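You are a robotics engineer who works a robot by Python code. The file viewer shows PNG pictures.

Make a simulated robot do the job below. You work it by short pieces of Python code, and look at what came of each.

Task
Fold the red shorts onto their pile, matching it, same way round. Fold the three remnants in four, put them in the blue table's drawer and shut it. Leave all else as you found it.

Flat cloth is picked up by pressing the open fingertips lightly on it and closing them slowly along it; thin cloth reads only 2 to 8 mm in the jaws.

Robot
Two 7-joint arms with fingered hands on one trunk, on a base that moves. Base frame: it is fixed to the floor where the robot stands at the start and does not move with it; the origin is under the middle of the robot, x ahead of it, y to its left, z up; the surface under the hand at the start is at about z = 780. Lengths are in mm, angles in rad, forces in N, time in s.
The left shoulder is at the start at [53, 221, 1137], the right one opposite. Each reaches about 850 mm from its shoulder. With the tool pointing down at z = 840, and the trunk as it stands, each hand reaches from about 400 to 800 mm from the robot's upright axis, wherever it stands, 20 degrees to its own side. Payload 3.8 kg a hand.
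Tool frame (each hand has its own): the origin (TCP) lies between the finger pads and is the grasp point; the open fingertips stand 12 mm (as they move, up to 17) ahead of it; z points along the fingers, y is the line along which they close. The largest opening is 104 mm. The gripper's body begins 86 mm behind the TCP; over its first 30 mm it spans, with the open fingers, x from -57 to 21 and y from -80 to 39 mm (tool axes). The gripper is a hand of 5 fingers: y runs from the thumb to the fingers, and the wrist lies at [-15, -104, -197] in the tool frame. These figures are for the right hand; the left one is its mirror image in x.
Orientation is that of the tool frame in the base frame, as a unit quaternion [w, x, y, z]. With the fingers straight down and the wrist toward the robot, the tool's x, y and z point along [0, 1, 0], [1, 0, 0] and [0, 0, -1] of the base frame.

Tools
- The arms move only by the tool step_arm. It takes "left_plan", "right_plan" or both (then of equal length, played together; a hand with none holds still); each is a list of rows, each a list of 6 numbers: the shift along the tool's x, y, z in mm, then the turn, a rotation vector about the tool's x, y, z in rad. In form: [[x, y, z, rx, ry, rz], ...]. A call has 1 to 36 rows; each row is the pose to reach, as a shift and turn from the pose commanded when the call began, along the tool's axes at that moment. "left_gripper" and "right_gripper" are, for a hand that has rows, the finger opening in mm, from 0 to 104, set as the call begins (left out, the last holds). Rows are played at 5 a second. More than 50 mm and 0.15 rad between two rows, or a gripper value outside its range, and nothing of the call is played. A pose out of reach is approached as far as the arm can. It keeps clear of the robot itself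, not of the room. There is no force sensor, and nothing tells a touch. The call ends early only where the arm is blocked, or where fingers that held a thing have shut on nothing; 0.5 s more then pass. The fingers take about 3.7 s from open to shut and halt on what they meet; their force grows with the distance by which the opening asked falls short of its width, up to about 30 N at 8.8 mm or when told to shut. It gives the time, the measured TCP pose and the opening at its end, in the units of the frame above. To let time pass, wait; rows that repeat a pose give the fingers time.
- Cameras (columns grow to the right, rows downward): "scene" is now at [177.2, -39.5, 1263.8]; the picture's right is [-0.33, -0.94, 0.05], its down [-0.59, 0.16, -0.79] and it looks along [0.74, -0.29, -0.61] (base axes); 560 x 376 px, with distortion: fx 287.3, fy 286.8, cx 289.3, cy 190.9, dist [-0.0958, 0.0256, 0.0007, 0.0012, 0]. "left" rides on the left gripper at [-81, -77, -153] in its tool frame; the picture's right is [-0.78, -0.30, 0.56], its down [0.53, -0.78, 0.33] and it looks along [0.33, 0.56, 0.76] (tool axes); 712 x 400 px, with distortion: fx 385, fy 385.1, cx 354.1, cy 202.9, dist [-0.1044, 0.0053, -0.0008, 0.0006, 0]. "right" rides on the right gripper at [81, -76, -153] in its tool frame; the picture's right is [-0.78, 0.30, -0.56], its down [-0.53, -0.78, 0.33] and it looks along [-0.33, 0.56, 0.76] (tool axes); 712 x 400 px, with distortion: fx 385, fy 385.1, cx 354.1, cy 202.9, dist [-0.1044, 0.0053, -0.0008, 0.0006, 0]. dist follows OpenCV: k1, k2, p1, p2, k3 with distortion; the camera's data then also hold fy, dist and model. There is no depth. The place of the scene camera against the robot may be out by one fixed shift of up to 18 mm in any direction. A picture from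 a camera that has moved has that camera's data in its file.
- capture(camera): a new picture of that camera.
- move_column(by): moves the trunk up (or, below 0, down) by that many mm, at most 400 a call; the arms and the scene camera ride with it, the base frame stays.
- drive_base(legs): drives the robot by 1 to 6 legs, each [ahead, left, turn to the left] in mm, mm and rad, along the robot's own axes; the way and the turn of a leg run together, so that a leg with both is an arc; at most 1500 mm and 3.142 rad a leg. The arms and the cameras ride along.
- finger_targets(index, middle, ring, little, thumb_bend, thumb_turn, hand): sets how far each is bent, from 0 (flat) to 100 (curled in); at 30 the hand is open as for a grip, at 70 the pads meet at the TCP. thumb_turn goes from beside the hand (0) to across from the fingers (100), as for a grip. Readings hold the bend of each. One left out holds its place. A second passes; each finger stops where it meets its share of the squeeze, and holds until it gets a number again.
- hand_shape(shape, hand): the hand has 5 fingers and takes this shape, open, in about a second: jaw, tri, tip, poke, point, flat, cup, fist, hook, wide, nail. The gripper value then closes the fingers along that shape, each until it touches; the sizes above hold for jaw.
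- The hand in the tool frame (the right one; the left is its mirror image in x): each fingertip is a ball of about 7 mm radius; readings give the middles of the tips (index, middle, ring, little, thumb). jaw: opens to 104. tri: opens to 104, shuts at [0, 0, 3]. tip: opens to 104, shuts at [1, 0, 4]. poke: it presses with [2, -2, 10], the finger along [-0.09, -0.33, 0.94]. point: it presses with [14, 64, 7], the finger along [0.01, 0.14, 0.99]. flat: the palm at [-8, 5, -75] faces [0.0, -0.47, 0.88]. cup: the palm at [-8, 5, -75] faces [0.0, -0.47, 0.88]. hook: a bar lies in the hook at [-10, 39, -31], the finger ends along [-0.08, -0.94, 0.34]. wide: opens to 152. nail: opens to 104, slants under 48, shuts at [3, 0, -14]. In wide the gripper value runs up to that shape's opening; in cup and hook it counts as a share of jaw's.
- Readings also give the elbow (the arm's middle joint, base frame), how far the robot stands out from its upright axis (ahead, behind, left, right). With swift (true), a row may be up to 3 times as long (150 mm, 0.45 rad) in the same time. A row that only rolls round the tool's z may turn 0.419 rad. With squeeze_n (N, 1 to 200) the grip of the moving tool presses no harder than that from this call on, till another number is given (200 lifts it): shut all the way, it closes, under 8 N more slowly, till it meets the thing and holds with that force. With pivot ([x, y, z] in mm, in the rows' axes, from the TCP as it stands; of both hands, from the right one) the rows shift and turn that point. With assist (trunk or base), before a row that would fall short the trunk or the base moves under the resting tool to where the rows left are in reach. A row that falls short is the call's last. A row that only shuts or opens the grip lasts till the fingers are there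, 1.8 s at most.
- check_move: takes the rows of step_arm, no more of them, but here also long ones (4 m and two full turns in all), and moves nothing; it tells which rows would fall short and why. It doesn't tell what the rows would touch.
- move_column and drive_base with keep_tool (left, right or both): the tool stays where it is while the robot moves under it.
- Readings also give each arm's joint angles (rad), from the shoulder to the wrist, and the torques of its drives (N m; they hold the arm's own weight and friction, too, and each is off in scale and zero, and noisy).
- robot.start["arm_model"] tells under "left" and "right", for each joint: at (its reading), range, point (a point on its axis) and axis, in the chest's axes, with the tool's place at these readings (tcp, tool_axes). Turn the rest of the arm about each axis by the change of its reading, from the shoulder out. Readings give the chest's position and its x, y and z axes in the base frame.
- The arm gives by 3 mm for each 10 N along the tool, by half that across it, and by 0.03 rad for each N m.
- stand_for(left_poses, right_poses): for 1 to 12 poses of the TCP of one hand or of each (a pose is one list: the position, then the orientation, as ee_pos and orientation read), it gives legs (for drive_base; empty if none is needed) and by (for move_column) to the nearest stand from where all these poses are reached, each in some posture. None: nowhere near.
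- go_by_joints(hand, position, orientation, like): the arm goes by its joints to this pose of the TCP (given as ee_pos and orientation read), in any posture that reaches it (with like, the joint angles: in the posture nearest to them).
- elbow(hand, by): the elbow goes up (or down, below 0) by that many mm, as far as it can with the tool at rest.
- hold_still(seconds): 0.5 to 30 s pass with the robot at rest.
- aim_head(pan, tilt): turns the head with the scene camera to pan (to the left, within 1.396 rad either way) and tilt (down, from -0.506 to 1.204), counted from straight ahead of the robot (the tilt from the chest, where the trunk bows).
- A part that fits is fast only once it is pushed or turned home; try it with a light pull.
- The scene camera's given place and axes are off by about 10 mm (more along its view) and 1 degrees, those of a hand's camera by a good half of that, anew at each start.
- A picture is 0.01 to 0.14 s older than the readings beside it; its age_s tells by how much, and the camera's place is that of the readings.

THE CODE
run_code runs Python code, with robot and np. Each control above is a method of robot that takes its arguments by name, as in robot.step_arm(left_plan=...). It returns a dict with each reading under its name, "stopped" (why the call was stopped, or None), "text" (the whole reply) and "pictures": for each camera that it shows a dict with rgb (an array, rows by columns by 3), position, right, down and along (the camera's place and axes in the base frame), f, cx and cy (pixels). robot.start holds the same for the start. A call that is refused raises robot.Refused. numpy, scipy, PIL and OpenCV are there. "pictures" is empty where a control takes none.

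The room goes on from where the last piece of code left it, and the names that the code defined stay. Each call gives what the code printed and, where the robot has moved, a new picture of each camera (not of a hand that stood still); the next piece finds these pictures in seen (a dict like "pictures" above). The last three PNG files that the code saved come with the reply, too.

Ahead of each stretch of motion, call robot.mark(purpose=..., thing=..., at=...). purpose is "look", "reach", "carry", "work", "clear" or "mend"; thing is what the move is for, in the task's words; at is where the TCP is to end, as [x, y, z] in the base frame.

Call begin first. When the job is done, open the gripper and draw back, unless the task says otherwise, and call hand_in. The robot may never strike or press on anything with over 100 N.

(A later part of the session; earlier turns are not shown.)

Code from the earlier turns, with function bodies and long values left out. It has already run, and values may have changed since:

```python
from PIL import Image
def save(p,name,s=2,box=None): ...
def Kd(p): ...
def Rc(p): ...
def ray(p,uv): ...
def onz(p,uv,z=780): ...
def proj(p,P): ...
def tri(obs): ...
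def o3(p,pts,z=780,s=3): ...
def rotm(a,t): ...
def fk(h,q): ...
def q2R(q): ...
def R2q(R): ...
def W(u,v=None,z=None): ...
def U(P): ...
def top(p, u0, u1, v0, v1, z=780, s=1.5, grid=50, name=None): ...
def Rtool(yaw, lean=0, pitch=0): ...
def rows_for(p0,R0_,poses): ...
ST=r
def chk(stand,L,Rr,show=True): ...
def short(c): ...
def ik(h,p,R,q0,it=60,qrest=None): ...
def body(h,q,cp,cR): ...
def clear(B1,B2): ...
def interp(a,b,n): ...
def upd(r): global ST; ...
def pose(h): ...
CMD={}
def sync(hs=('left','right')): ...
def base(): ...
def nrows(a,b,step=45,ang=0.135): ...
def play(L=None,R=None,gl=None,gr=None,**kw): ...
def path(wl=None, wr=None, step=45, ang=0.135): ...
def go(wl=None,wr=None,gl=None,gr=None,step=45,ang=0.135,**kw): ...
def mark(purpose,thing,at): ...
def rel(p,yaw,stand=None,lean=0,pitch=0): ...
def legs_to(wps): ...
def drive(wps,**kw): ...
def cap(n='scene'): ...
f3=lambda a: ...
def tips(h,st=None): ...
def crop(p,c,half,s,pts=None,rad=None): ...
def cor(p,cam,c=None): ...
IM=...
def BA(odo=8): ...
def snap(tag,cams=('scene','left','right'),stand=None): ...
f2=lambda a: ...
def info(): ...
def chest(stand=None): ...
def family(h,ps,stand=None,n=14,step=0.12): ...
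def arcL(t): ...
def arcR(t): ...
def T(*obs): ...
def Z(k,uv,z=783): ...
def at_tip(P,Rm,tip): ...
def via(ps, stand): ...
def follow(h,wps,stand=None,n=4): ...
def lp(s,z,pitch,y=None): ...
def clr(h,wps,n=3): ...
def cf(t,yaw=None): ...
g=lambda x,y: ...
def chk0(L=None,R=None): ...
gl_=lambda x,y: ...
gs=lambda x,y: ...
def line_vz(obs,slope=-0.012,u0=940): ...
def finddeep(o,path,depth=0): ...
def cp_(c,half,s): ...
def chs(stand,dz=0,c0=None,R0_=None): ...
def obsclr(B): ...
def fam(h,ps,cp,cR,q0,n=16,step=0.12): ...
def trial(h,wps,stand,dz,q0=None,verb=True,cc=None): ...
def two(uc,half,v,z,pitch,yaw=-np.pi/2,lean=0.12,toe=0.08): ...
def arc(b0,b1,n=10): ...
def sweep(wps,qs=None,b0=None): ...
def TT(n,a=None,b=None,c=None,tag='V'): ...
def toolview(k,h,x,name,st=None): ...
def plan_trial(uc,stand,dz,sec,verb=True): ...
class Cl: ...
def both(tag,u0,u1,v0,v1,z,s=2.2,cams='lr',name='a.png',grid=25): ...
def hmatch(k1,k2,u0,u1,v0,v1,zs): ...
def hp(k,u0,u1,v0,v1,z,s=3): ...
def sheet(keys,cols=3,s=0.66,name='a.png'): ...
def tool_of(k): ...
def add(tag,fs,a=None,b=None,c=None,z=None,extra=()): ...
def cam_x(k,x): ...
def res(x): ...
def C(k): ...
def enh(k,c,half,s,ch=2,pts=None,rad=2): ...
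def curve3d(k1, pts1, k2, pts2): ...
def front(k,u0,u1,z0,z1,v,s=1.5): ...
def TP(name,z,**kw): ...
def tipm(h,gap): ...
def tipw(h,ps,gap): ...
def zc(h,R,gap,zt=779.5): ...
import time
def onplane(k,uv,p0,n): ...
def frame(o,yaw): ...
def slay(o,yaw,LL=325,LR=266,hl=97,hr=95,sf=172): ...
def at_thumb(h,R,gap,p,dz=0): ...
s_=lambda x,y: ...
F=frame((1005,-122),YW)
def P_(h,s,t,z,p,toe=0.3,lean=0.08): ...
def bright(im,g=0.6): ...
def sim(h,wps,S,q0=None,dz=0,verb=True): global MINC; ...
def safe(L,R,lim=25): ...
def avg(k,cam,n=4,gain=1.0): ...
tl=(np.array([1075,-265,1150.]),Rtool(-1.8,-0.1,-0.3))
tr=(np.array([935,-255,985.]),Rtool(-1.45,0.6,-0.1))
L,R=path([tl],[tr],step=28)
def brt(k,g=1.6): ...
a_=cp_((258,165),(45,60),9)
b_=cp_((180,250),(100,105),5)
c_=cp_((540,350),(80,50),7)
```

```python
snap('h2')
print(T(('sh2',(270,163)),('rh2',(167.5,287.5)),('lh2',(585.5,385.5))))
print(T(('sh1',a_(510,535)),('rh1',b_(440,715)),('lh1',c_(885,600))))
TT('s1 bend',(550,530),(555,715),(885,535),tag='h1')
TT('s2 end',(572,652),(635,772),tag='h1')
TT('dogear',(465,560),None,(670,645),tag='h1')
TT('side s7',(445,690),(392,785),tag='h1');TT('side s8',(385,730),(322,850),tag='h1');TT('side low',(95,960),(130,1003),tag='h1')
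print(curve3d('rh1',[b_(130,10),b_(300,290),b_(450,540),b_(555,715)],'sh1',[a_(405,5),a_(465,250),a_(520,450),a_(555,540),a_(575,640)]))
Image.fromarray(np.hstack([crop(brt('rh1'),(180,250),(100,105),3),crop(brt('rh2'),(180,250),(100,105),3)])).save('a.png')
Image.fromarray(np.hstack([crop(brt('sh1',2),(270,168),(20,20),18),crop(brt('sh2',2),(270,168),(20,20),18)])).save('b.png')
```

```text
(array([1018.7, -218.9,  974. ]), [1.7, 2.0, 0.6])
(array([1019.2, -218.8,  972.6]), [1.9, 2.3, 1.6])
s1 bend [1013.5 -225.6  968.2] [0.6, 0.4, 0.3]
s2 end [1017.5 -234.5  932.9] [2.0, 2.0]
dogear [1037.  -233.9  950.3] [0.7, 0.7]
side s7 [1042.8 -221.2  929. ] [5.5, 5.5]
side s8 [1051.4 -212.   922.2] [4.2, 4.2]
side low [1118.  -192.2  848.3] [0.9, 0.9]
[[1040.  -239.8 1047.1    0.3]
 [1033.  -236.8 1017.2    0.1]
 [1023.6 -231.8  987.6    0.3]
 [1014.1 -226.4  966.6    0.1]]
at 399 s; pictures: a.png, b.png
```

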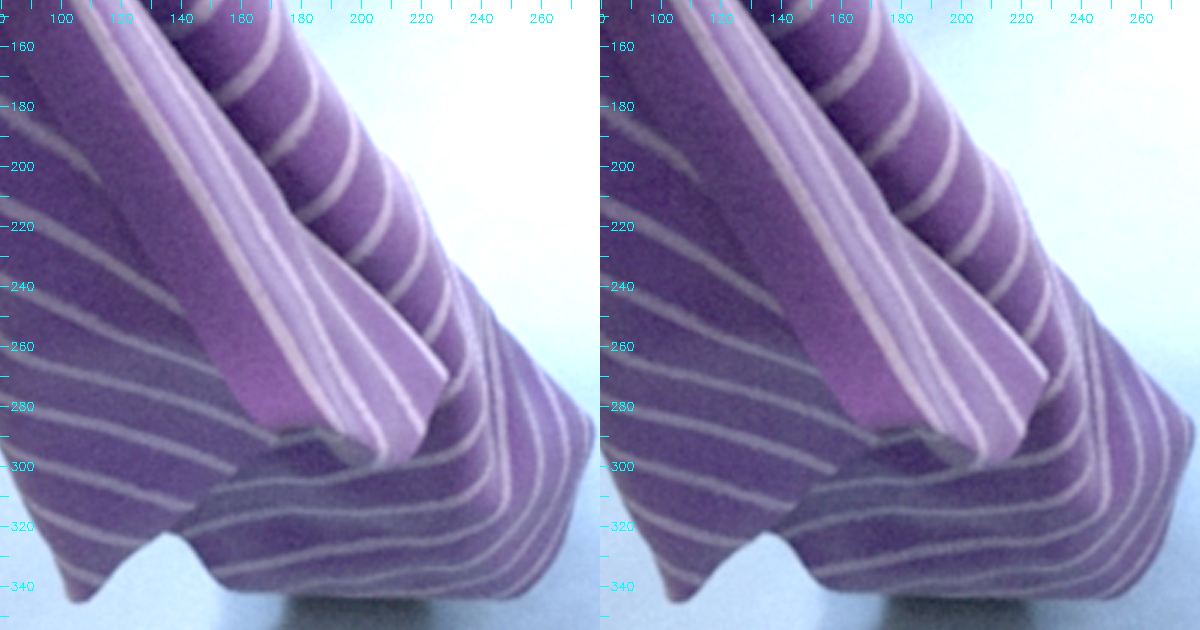

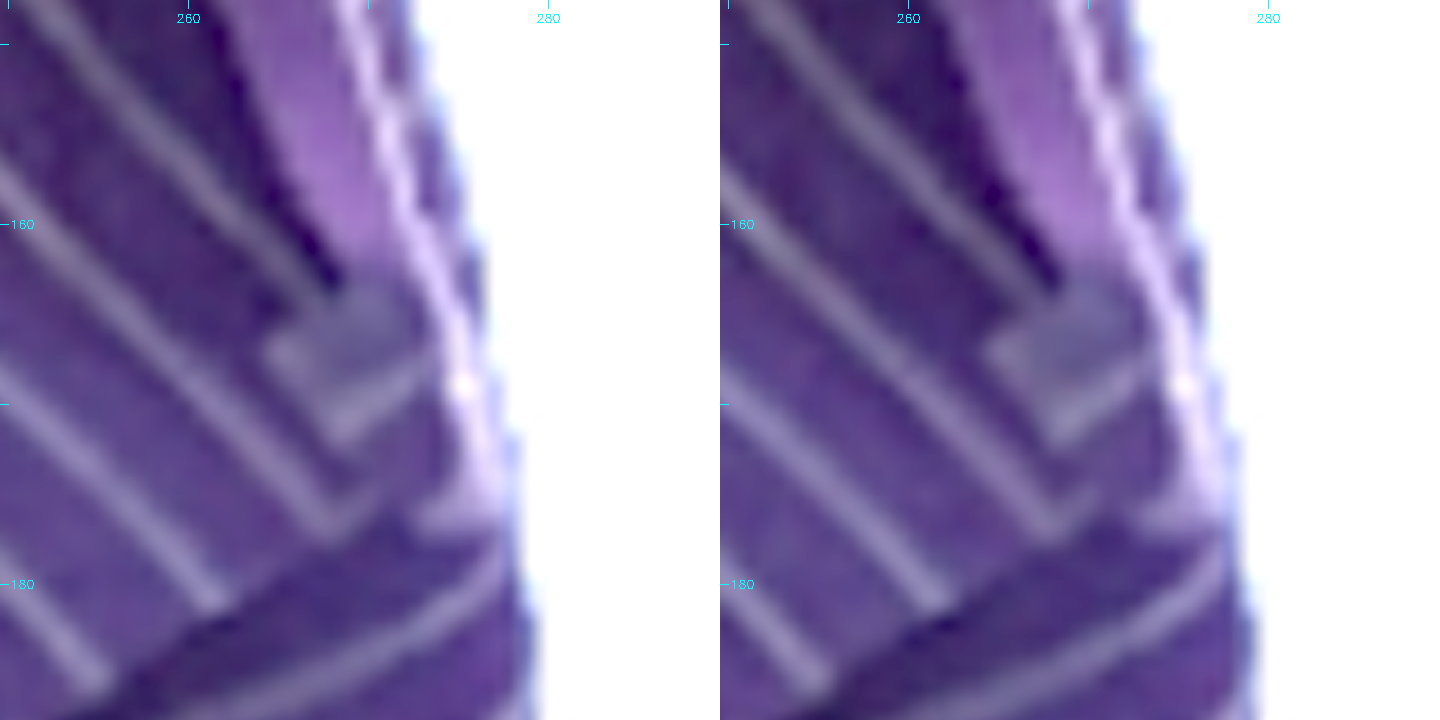

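```python
def Rzx(z,x):
    z=np.array(z,float);z/=np.linalg.norm(z);x=np.array(x,float);x=x-z*(x@z);x/=np.linalg.norm(x);return np.c_[x,np.cross(z,x),z]
G=np.array([1019,-237,964.])
for zz in[(0.43,-0.82,-0.37),(0.55,-0.66,-0.5),(0.6,-0.55,-0.58)]:
    Rg=Rzx(zz,(0.3,-0.24,0.92));print(zz,np.round(Rg[:,1],2),tipw('right',(G,Rg),32).round().tolist())
    w=[(G-Rg[:,2]*95+[-25,0,0],Rg),(G-Rg[:,2]*45,Rg),(G,Rg)]
    q=sim('right',w+[P_('r',60,-95,335,-0.4)],None)
    L,R=path(None,w);print(len(R),chk0(None,R))
```

```text
(0.43, -0.82, -0.37) [-0.85 -0.51  0.14] [[1003.0, -254.0, 971.0], [997.0, -249.0, 956.0], [990.0, -242.0, 942.0], [979.0, -229.0, 934.0], [1040.0, -227.0, 960.0]]
  r [ 953. -159.  999.] e 0 elb [657.  47. 897.] wall 368 lever 334 axis 203 low 825 [ 0.69 -0.07 -1.13  1.87 -0.98 -1.91  2.29]
  r [1000. -200.  981.] e 0 elb [689.  43. 914.] wall 322 lever 302 axis 197 low 842 [ 0.76 -0.17 -1.08  1.59 -0.93 -1.78  2.4 ]
  r [1019. -237.  964.] e 0 elb [703.  36. 927.] wall 302 lever 301 axis 200 low 855 [ 0.81 -0.22 -1.03  1.4  -0.9  -1.68  2.47]
  r [ 914. -189. 1116.] e 0 elb [ 616.  -70. 1005.] wall 413 lever 465 axis 287 low 933 [ 1.17  0.16 -0.7   2.09  0.19 -1.9   0.81]
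12 OK
(0.55, -0.66, -0.5) [-0.74 -0.67  0.07] [[1006.0, -258.0, 968.0], [999.0, -252.0, 954.0], [991.0, -244.0, 942.0], [977.0, -232.0, 936.0], [1038.0, -223.0, 961.0]]
  r [ 941. -174. 1012.] e 0 elb [623.  -6. 924.] wall 405 lever 394 axis 248 low 852 [ 0.85  0.1  -1.08  2.05 -0.55 -1.95  2.24]
  r [ 994. -207.  987.] e 0 elb [655.  -4. 934.] wall 353 lever 352 axis 252 low 862 [ 0.89 -0.01 -1.09  1.77 -0.54 -1.81  2.32]
  r [1019. -237.  964.] e 0 elb [670.  -4. 941.] wall 328 lever 340 axis 247 low 869 [ 0.92 -0.06 -1.08  1.58 -0.53 -1.69  2.38]
  r [ 914. -189. 1116.] e 0 elb [ 579.  -93. 1047.] wall 413 lever 465 axis 287 low 975 [ 1.32  0.31 -0.84  2.09  0.39 -1.84  1.01]
11 OK
(0.6, -0.55, -0.58) [-0.66 -0.75  0.02] [[1009.0, -259.0, 966.0], [1001.0, -253.0, 953.0], [991.0, -245.0, 942.0], [976.0, -233.0, 938.0], [1036.0, -221.0, 962.0]]
  r [ 937. -185. 1019.] e 0 elb [591. -58. 978.] wall 418 lever 427 axis 260 low 906 [ 1.09  0.25 -1.13  2.09 -0.12 -1.97  2.35]
  r [ 992. -212.  990.] e 0 elb [628. -53. 979.] wall 363 lever 381 axis 301 low 907 [ 1.11  0.13 -1.18  1.83 -0.15 -1.83  2.4 ]
  r [1019. -237.  964.] e 0 elb [645. -48. 980.] wall 336 lever 365 axis 297 low 908 [ 1.11  0.07 -1.2   1.65 -0.17 -1.71  2.44]
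  r [ 914. -189. 1116.] e 0 elb [ 543. -105. 1104.] wall 413 lever 465 axis 287 low 1032 [ 1.54  0.46 -1.04  2.09  0.59 -1.74  1.21]
10 OK
at 399 s; pictures: scene
```

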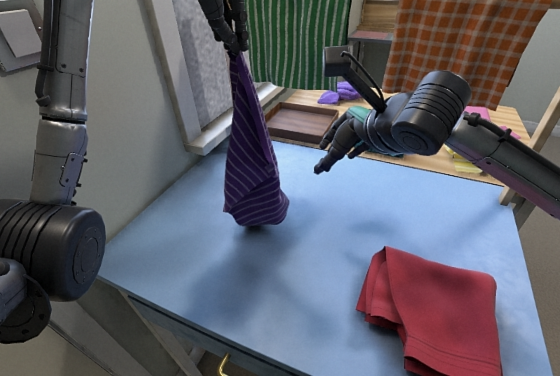

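```python
Rg=Rzx((0.57,-0.62,-0.54),(0.3,-0.24,0.92))
Rm=interp(CMD['right'],(G,Rg),2)[0][1]
w=[(np.array([950,-205,1000.]),Rm),(G-Rg[:,2]*48,Rg)]
L,R=path(None,w,step=25);safe(None,R)
mark('mend','purple remnant',G)
r=play(None,R,gr=32)
snap('h3')
pts=W(tipw('right',(G,Rg),32)[[0,1,4]])
Image.fromarray(crop(brt('rh3'),(310,240),(130,130),4,pts=pts)).save('a.png')
Image.fromarray(crop(brt('sh3'),(280,165),(45,45),9,pts=pts)).save('b.png')
Image.fromarray(crop(brt('lh3'),(590,345),(110,55),5,pts=pts)).save('c.png')
```

```text
right at [ 991.8 -208.   989.8] err [ 0.2 -0.8 -0.1] rot 0.005 gap 33.9 elbow [639. -46. 974.]
at 401 s; pictures: scene, right, a.png, b.png, c.png
```

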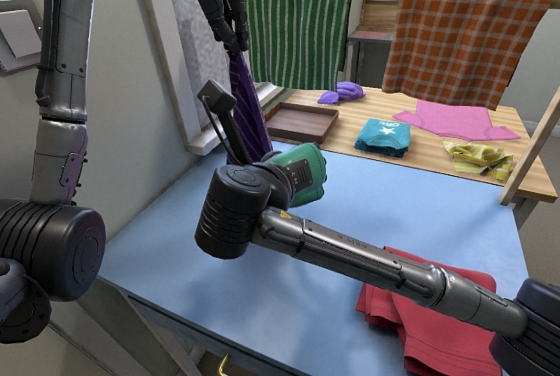

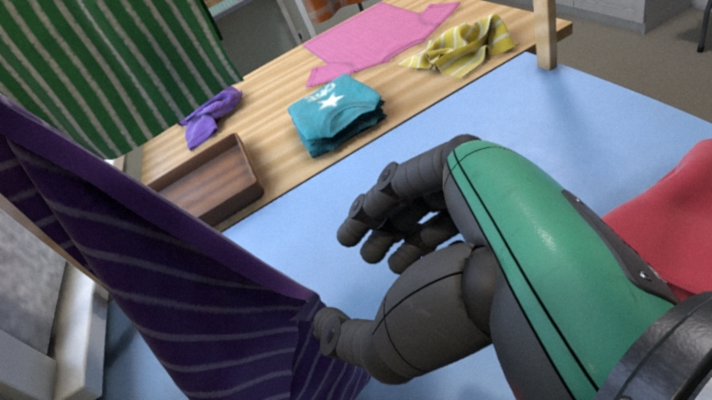

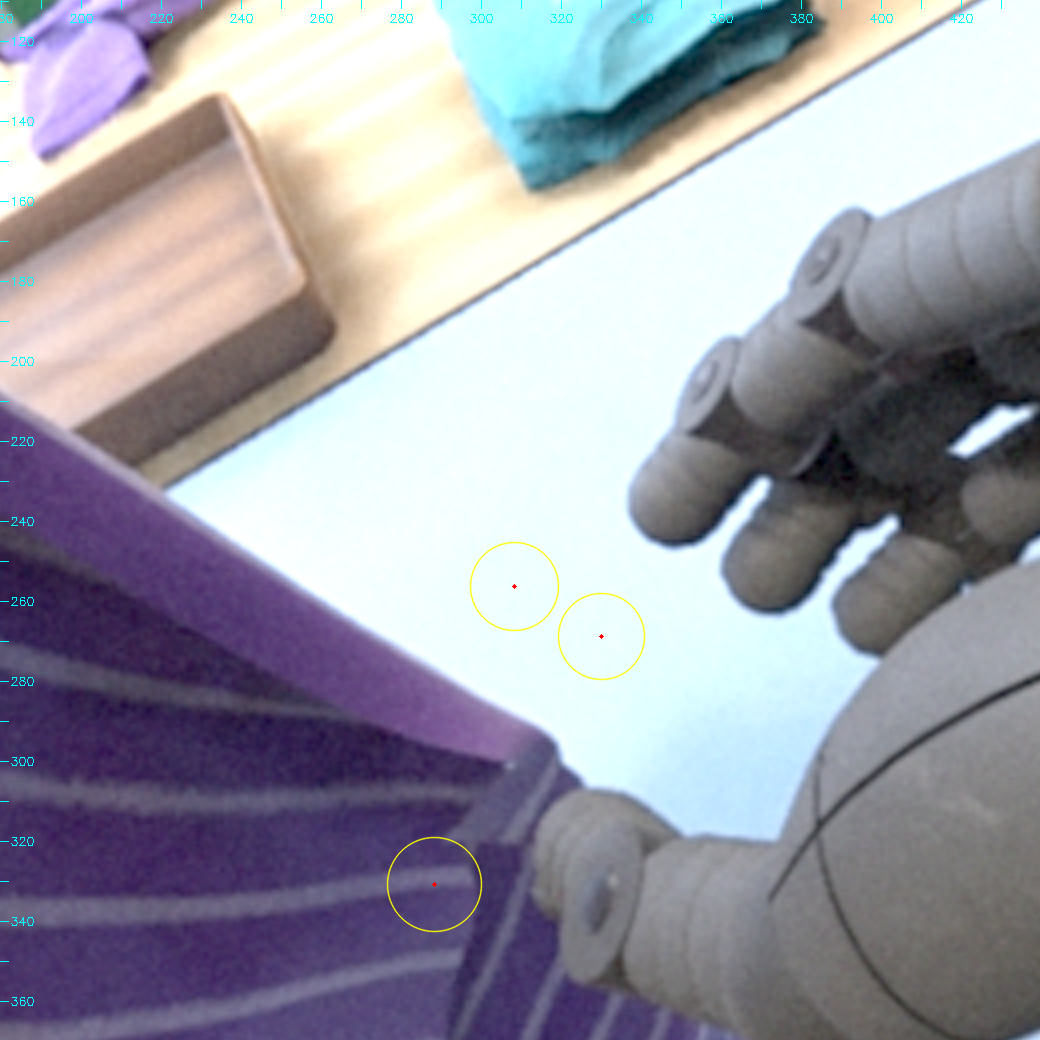

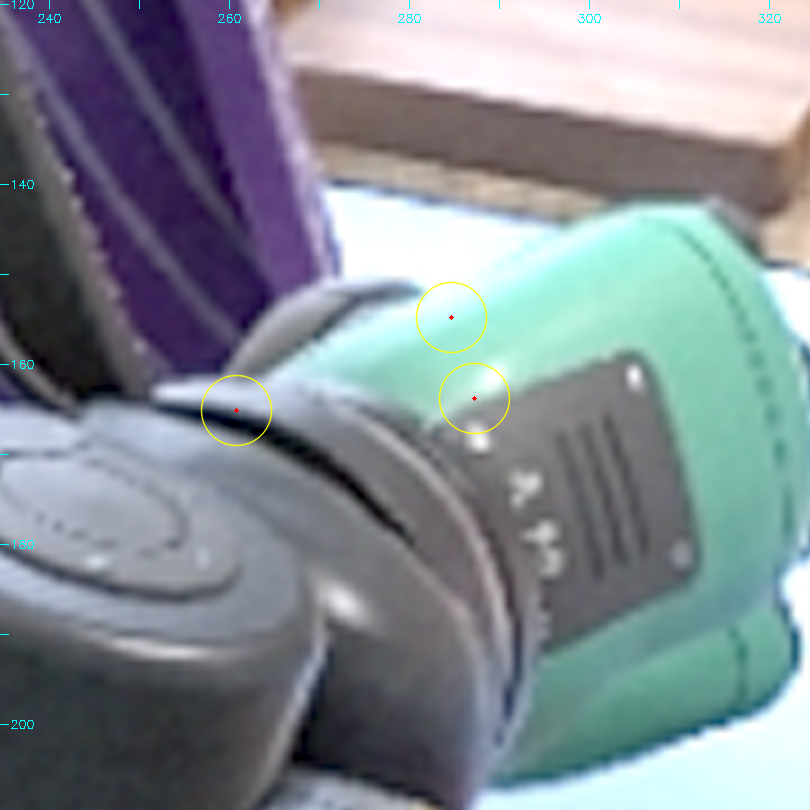

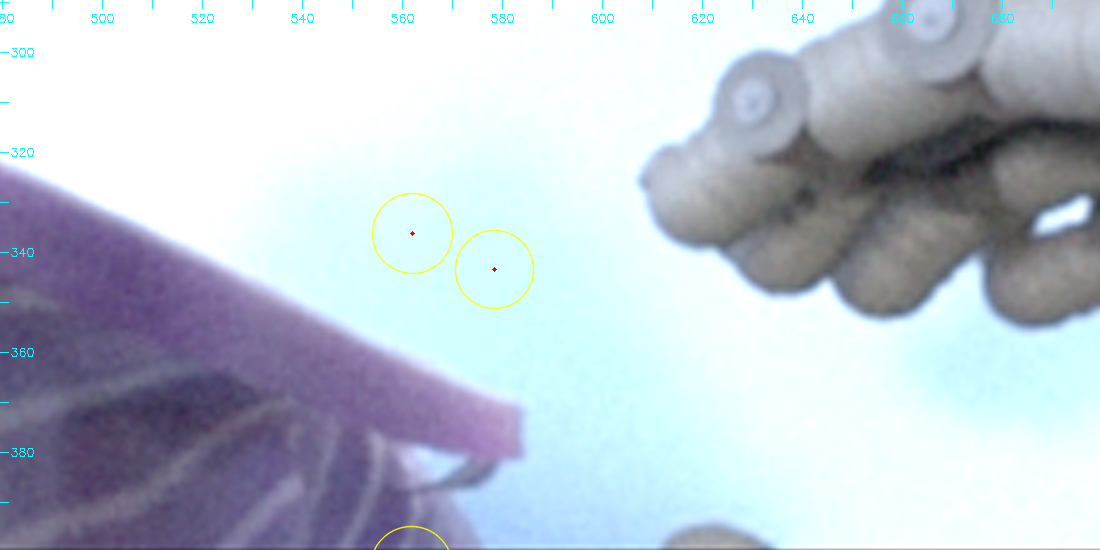

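```python
G2=G+Rg@np.array([5,-3,2.])
L,R=path(None,[(G2,Rg)],step=13);safe(None,R)
r=play(None,R)
snap('h4')
r=play(None,[(G2,Rg)]*8,gr=0,squeeze_n=18)
snap('h5');print(ST['right_fingertips'],ST['right_bend'])
Image.fromarray(np.hstack([crop(brt('rh4'),(310,270),(100,100),4),crop(brt('rh5'),(310,270),(100,100),4)])).save('a.png')
Image.fromarray(np.vstack([crop(brt('lh4'),(560,345),(110,55),4),crop(brt('lh5'),(560,345),(110,55),4)])).save('c.png')
```

```text
right at [1024.5 -238.2  966.6] err [ 0.2 -0.3 -0.4] rot 0.003 gap 33.9 elbow [660. -42. 979.]
right at [1024.4 -238.2  966.5] err [ 0.1 -0.3 -0.5] rot 0.003 gap 0.0 elbow [660. -42. 979.]
[[9.6, -2.1, 1.4], [-11.9, 1.2, 5.5], [-28.0, -1.1, 0.1], [-41.0, 2.9, -12.6], [-0.4, -7.2, 3.0]] [71.0, 71.0, 72.0, 72.0, 70.0, 100.0]
at 406 s; pictures: scene, right, a.png, c.png
```

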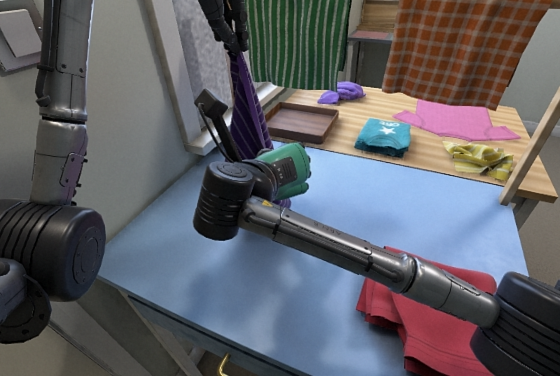

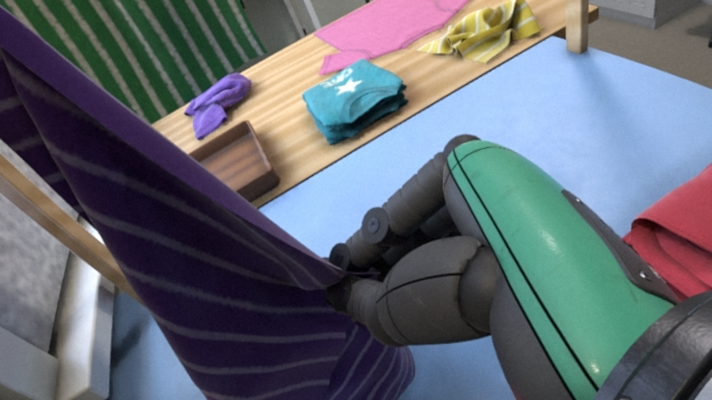

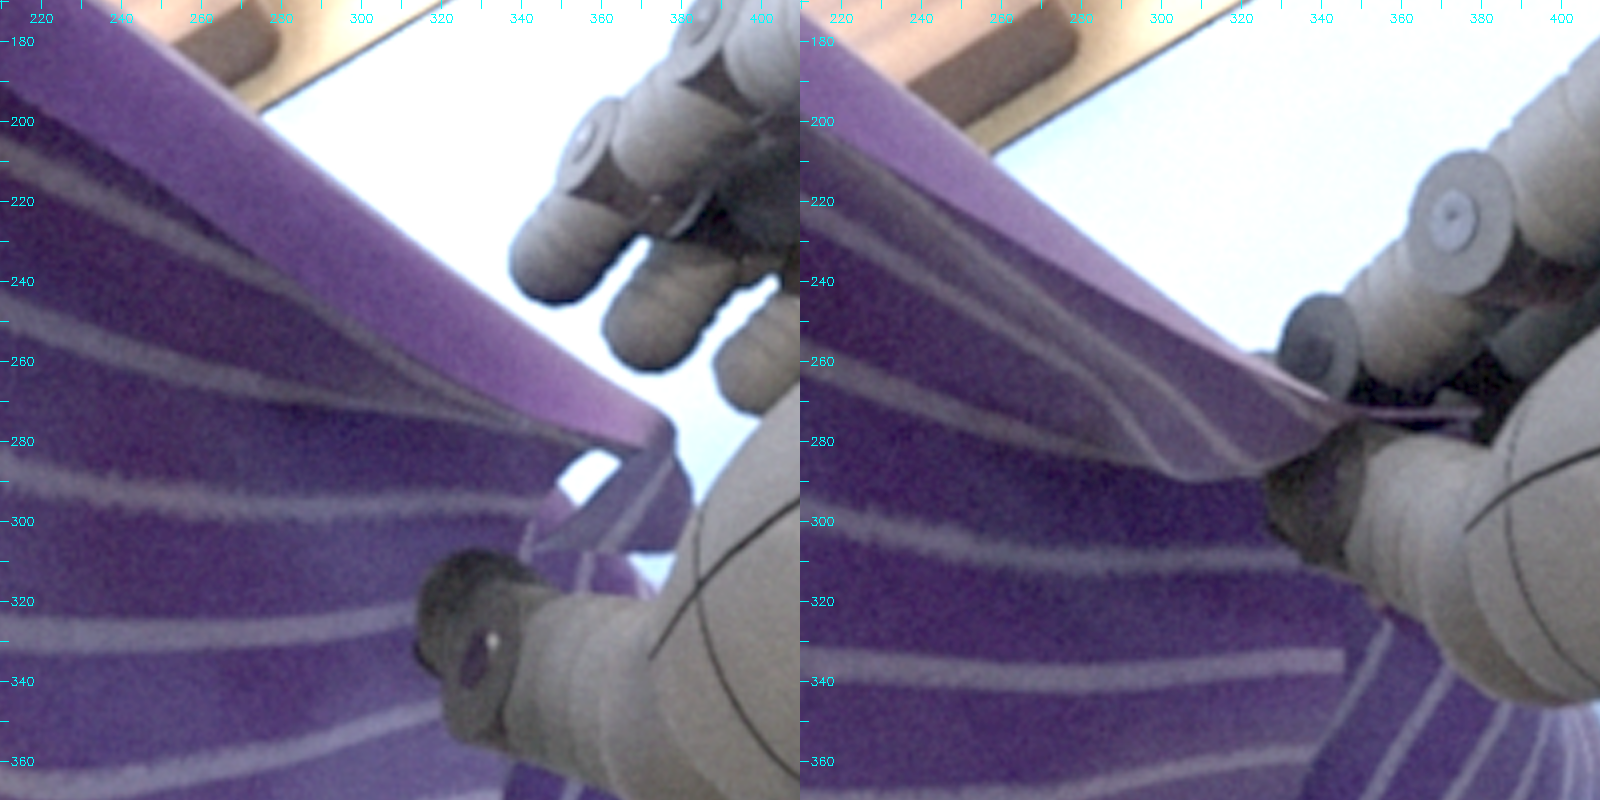

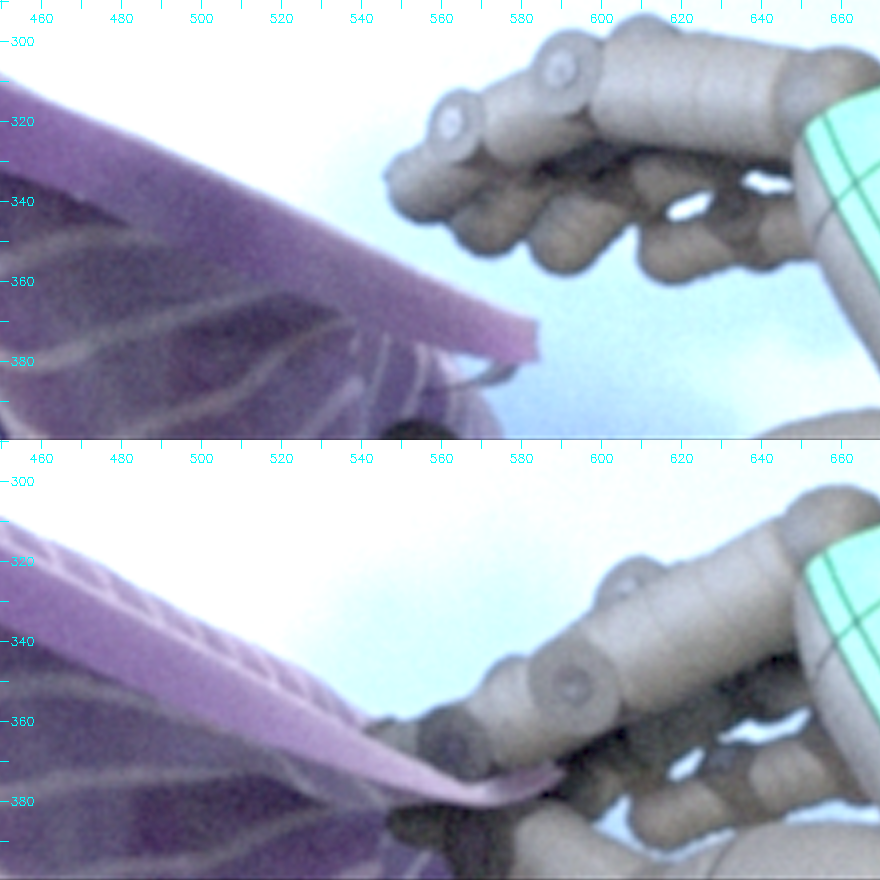

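```python
pl=[P_('l',95,85,385,-0.35,0.25,0.1),P_('l',45,100,358,-0.42,0.25,0.1),P_('l',12,103,342,-0.45,0.25,0.1)]
e=P_('r',12,-82,322,-0.45,0.22,0.14)
mid=interp(CMD['right'],e,3)
pr=[(F(80,-45,781+262),mid[0][1]),(F(40,-75,781+312),mid[1][1]),e]
for a,b in zip(pl,pr):print(np.linalg.norm(a[0]-b[0]))
L,R=path(pl,pr,step=[25,22,15]);print([round(np.linalg.norm(a[0]-b[0])) for a,b in zip(L,R)]);safe(L,R)
mark('mend','purple remnant',pl[-1][0])
r=play(L,R)
time.sleep(2);snap('h6');Image.fromarray(crop(brt('sh6'),(260,190),(120,120),4)).save('a.png')
```

```text
179.59398653629793
181.01381162773194
186.0779406592839
[185, 180, 178, 177, 180, 176, 175, 176, 181, 182, 184, 186]
left wall,lever,err [152. 112.   0.]
left at [1106.9 -126.  1122.1] err [-1.7  0.7 -0.9] rot 0.008 gap 0.0 elbow [1150.  163.  947.]
right at [ 925.9 -139.5 1103.2] err [1.8 0.3 0.2] rot 0.007 gap 0.0 elbow [ 577. -103. 1085.]
at 411 s; pictures: scene, right, left, a.png
```

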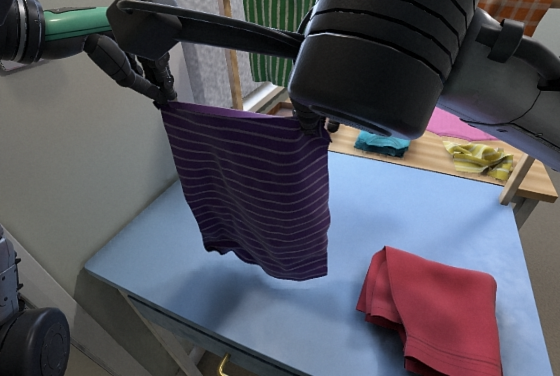

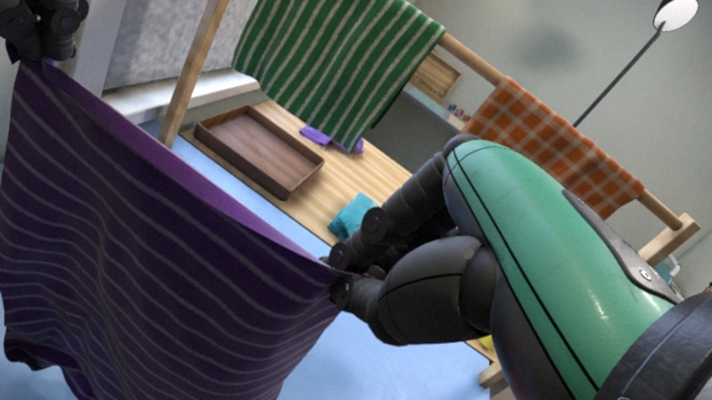

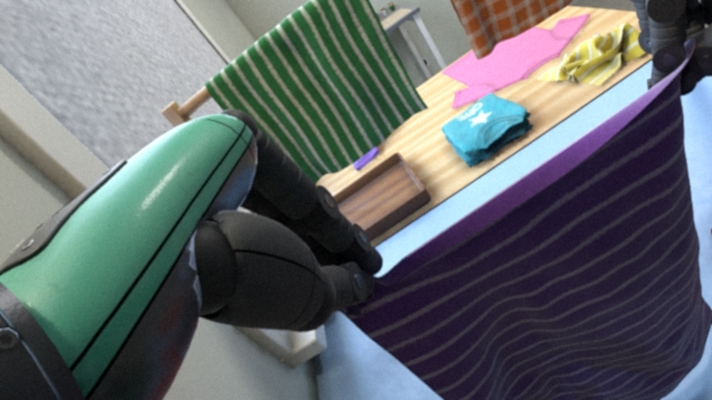

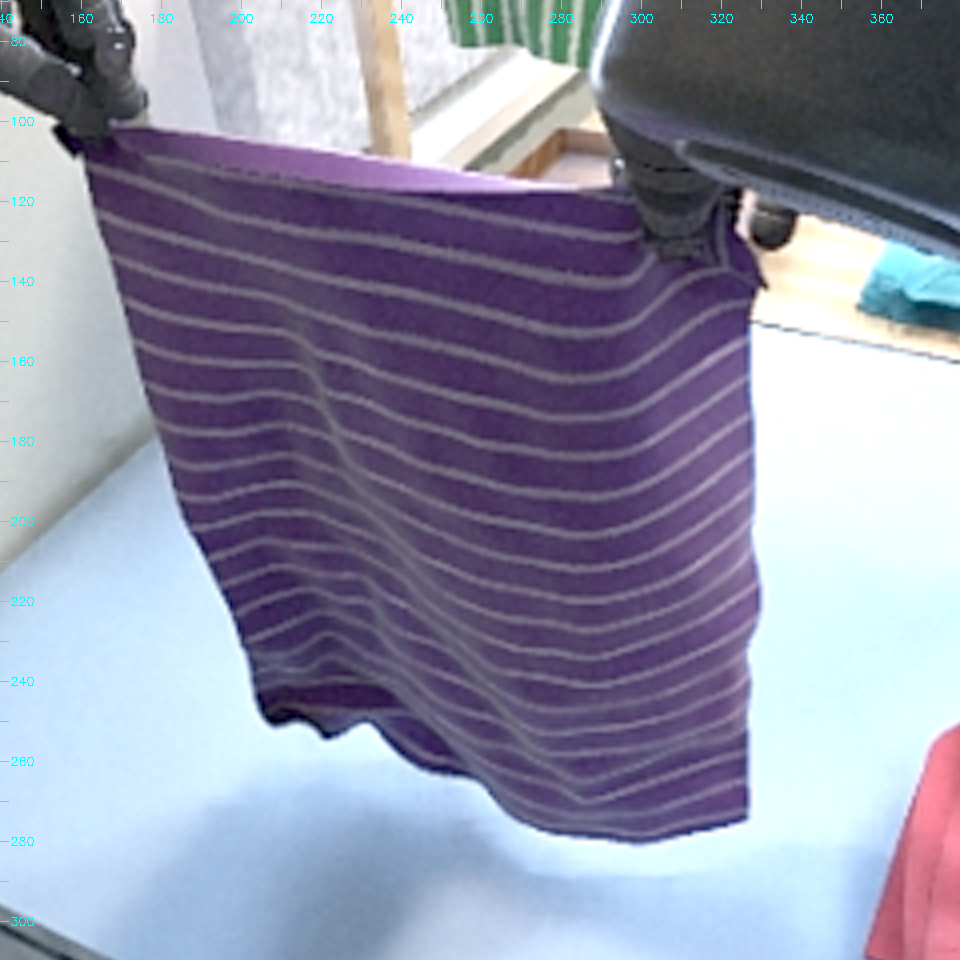

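```python
SP=[(18,314,-0.45),(60,280,-0.4),(132,220,-0.3),(188,170,-0.22)]
pl=[P_('l',s,101,h,p,0.25,0.1) for s,h,p in SP];pr=[P_('r',s,-80,h-20,p,0.22,0.14) for s,h,p in SP]
L,R=path(pl,pr,step=[14,18,22,22]);safe(L,R)
mark('work','purple remnant',pl[-1][0])
r=play(L,R)
snap('h7');top(C('sh7'),820,1220,-380,-60,z=782,s=2.5,name='b.png')
```

```text
left wall,lever,err [144. 124.   0.]
left at [1118.5 -303.3  950.1] err [-0.6 -0.9 -0.9] rot 0.002 gap 0.0 elbow [1117.  118.  962.]
right at [ 939.2 -315.   931.6] err [0.7 0.2 0.6] rot 0.005 gap 0.0 elbow [ 553.  -88. 1034.]
at 415 s; pictures: scene, right, left, b.png
```

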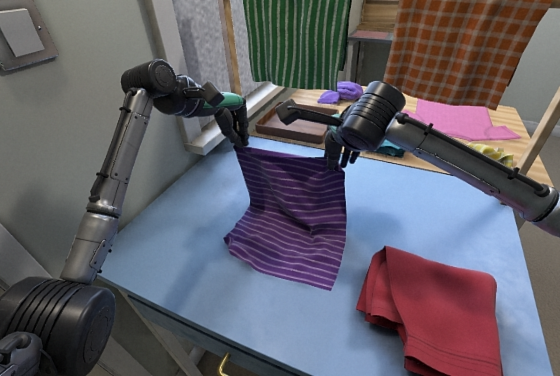

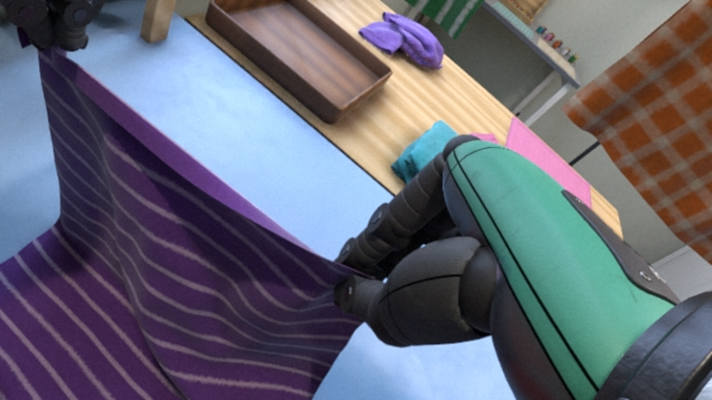

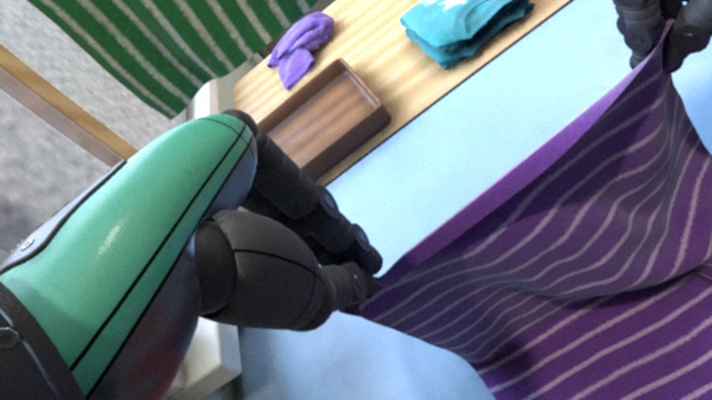

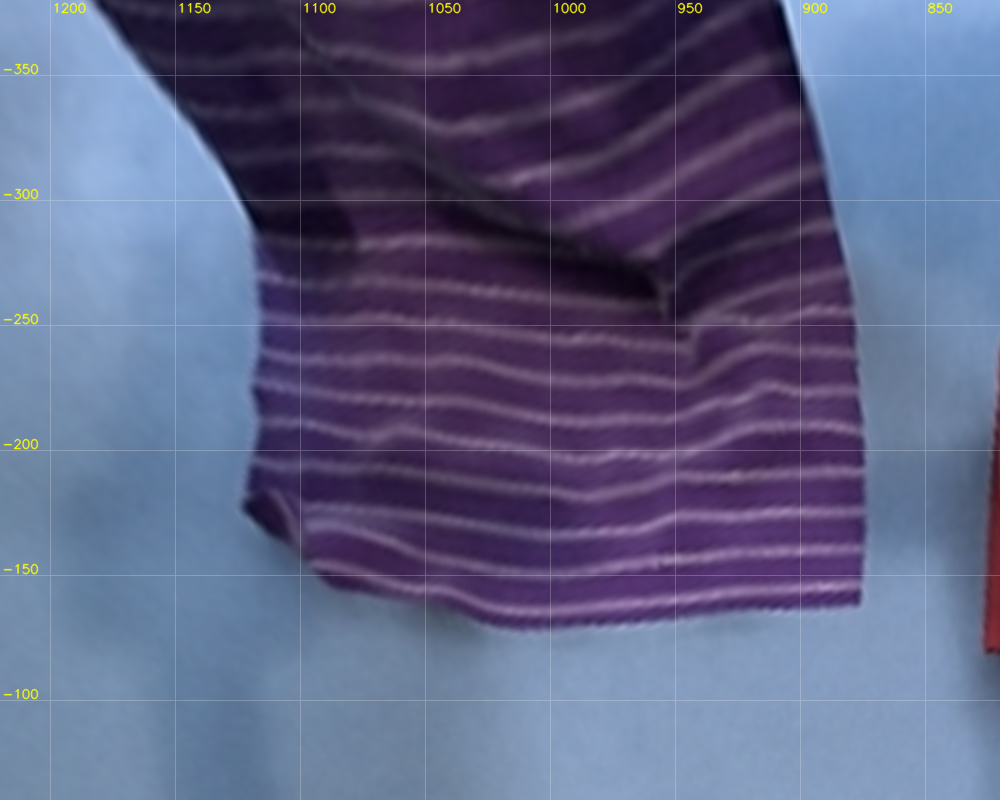

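```python
YW=-1.56;F=frame((998,-134),YW)
SPl=[(172,108,160,-0.25),(135,107,152,-0.33),(85,107,126,-0.45),(38,107,78,-0.58),(10,107,36,-0.66),(4,107,24,-0.7)]
SPr=[(182,-73,143,-0.25),(145,-74,135,-0.33),(100,-74,112,-0.45),(56,-74,70,-0.58),(30,-74,34,-0.66),(24,-74,24,-0.7)]
pl=[P_('l',s,t,h,p,0.22,0.1) for s,t,h,p in SPl];pr=[P_('r',s,t,h,p,0.22,0.14) for s,t,h,p in SPr]
sim('right',pr[-2:],None)
L,R=path(pl,pr,step=[12,20,22,24,18,8]);safe(L,R)
mark('work','purple remnant',pl[-1][0])
r=play(L,R)
snap('h8');top(C('sh8'),820,1220,-380,-60,z=785,s=2.5,name='b.png')
```

```text
r [ 924. -165.  815.] e 0 elb [528. -27. 938.] wall 391 lever 387 axis 232 low 813 [ 0.91  0.44 -1.55  1.94 -0.54 -1.52  1.74]
  r [ 924. -159.  805.] e 0 elb [530. -22. 933.] wall 391 lever 388 axis 222 low 800 [ 0.89  0.43 -1.58  1.9  -0.61 -1.53  1.78]
left wall,lever,err [147. 154.   0.]
left at [1105.7 -136.2  804.1] err [ 0.7  0.6 -0.9] rot 0.010 gap 0.0 elbow [1048.  364.  855.]
right at [ 925.5 -158.4  804.8] err [ 1.3  0.4 -0.2] rot 0.004 gap 0.0 elbow [535. -26. 938.]
at 418 s; pictures: scene, right, left, b.png
```

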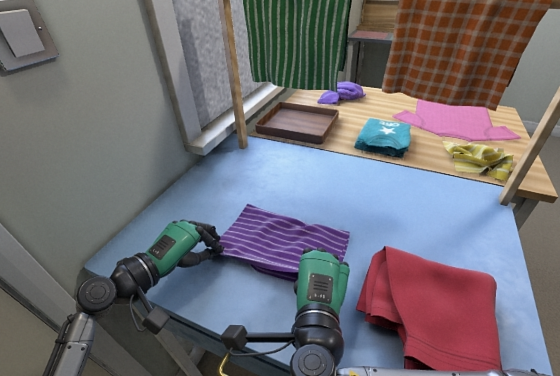

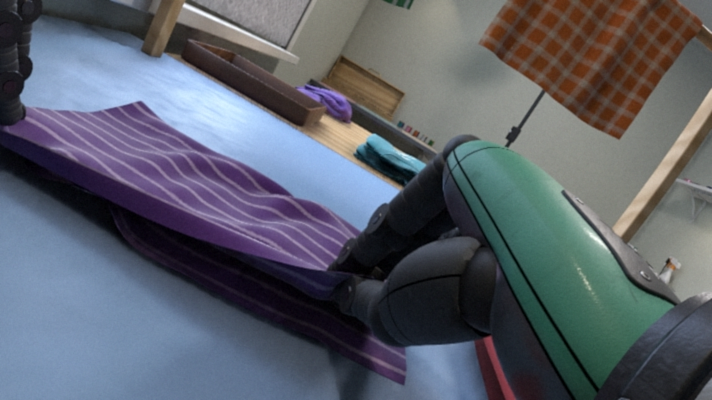

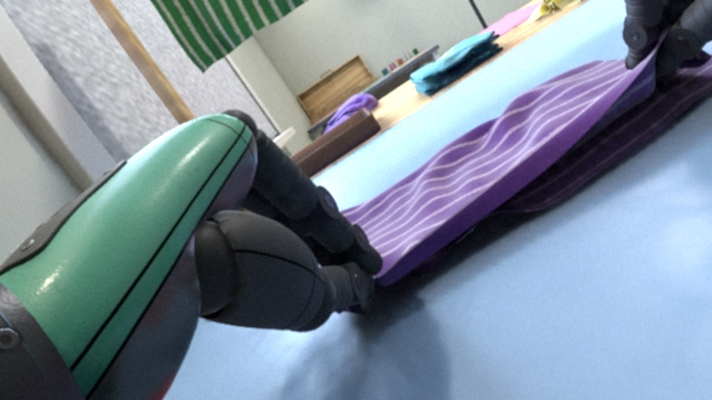

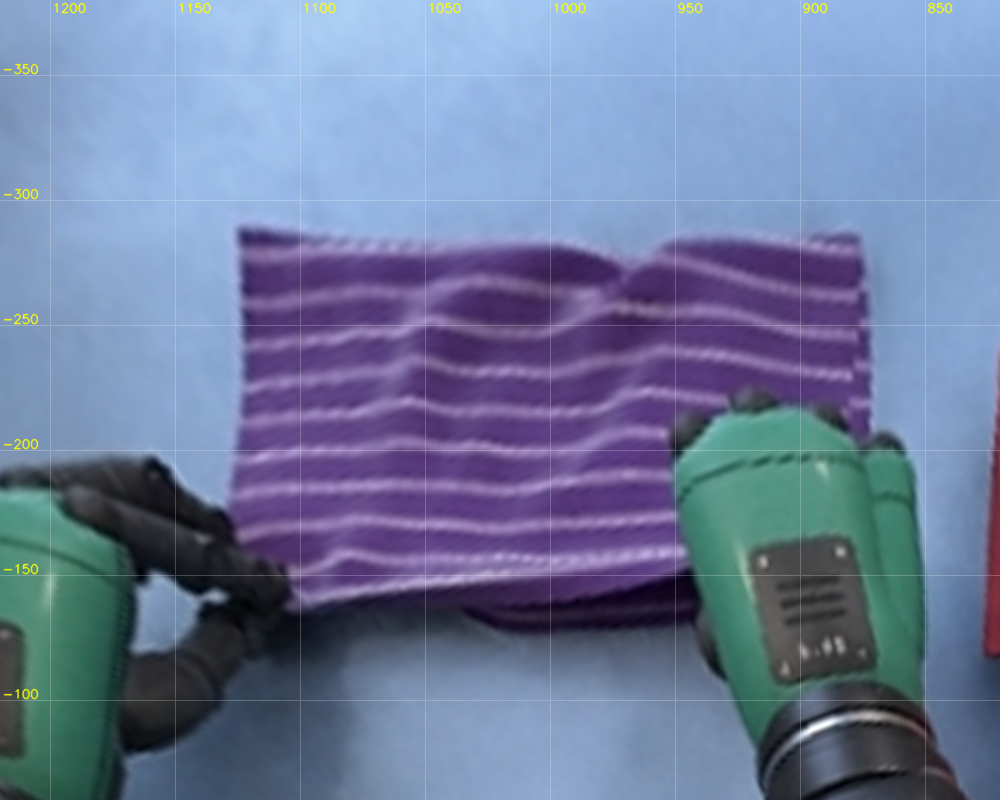

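```python
SPl=[(4,108,25,-0.68),(2,109,27,-0.66),(-5,111,28,-0.62),(-16,114,30,-0.56),(-28,118,36,-0.5),(-34,124,60,-0.45),(-34,135,95,-0.42),(-30,150,130,-0.4)]
SPr=[(21,-75,25,-0.68),(18,-76,27,-0.66),(10,-76,28,-0.62),(-2,-76,30,-0.56),(-14,-76,36,-0.5),(-20,-76,60,-0.42),(-15,-76,100,-0.36),(10,-72,135,-0.3)]
pl=[P_('l',s,t,h,p,0.22,0.1) for s,t,h,p in SPl];pr=[P_('r',s,t,h,p,0.22,0.14) for s,t,h,p in SPr]
sim('right',pr[3:],None);safe(pl,pr)
mark('clear','purple remnant',pl[-1][0])
r=play(pl,pr,gl=24,gr=24)
snap('h9')
Image.fromarray(np.vstack([top(C('rh9'),850,1160,-310,-100,z=786,s=3),top(C('lh9'),850,1160,-310,-100,z=786,s=3)])).save('a.png')
```

```text
r [ 922. -133.  811.] e 0 elb [528. -27. 940.] wall 393 lever 379 axis 210 low 811 [ 0.92  0.44 -1.57  2.01 -0.44 -1.58  1.72]
  r [ 922. -121.  817.] e 0 elb [529. -27. 940.] wall 393 lever 374 axis 206 low 817 [ 0.92  0.44 -1.54  2.06 -0.37 -1.61  1.68]
  r [ 922. -115.  841.] e 0 elb [531. -33. 947.] wall 393 lever 369 axis 210 low 840 [ 0.94  0.44 -1.47  2.13 -0.23 -1.65  1.61]
  r [ 922. -120.  881.] e 0 elb [536. -44. 959.] wall 392 lever 370 axis 223 low 879 [ 0.99  0.43 -1.36  2.18 -0.08 -1.71  1.52]
  r [ 926. -145.  916.] e 0 elb [544. -57. 975.] wall 387 lever 380 axis 257 low 903 [ 1.06  0.41 -1.23  2.15  0.1  -1.71  1.43]
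left wall,lever,err [108.  99.   0.]
left at [1148.4 -102.4  910.5] err [ 0.7 -0.  -0.5] rot 0.006 gap 25.8 elbow [1129.  331.  881.]
right at [ 926.4 -144.3  915.9] err [ 0.3  0.5 -0.1] rot 0.005 gap 25.0 elbow [543. -58. 975.]
at 420 s; pictures: scene, right, left, a.png
```

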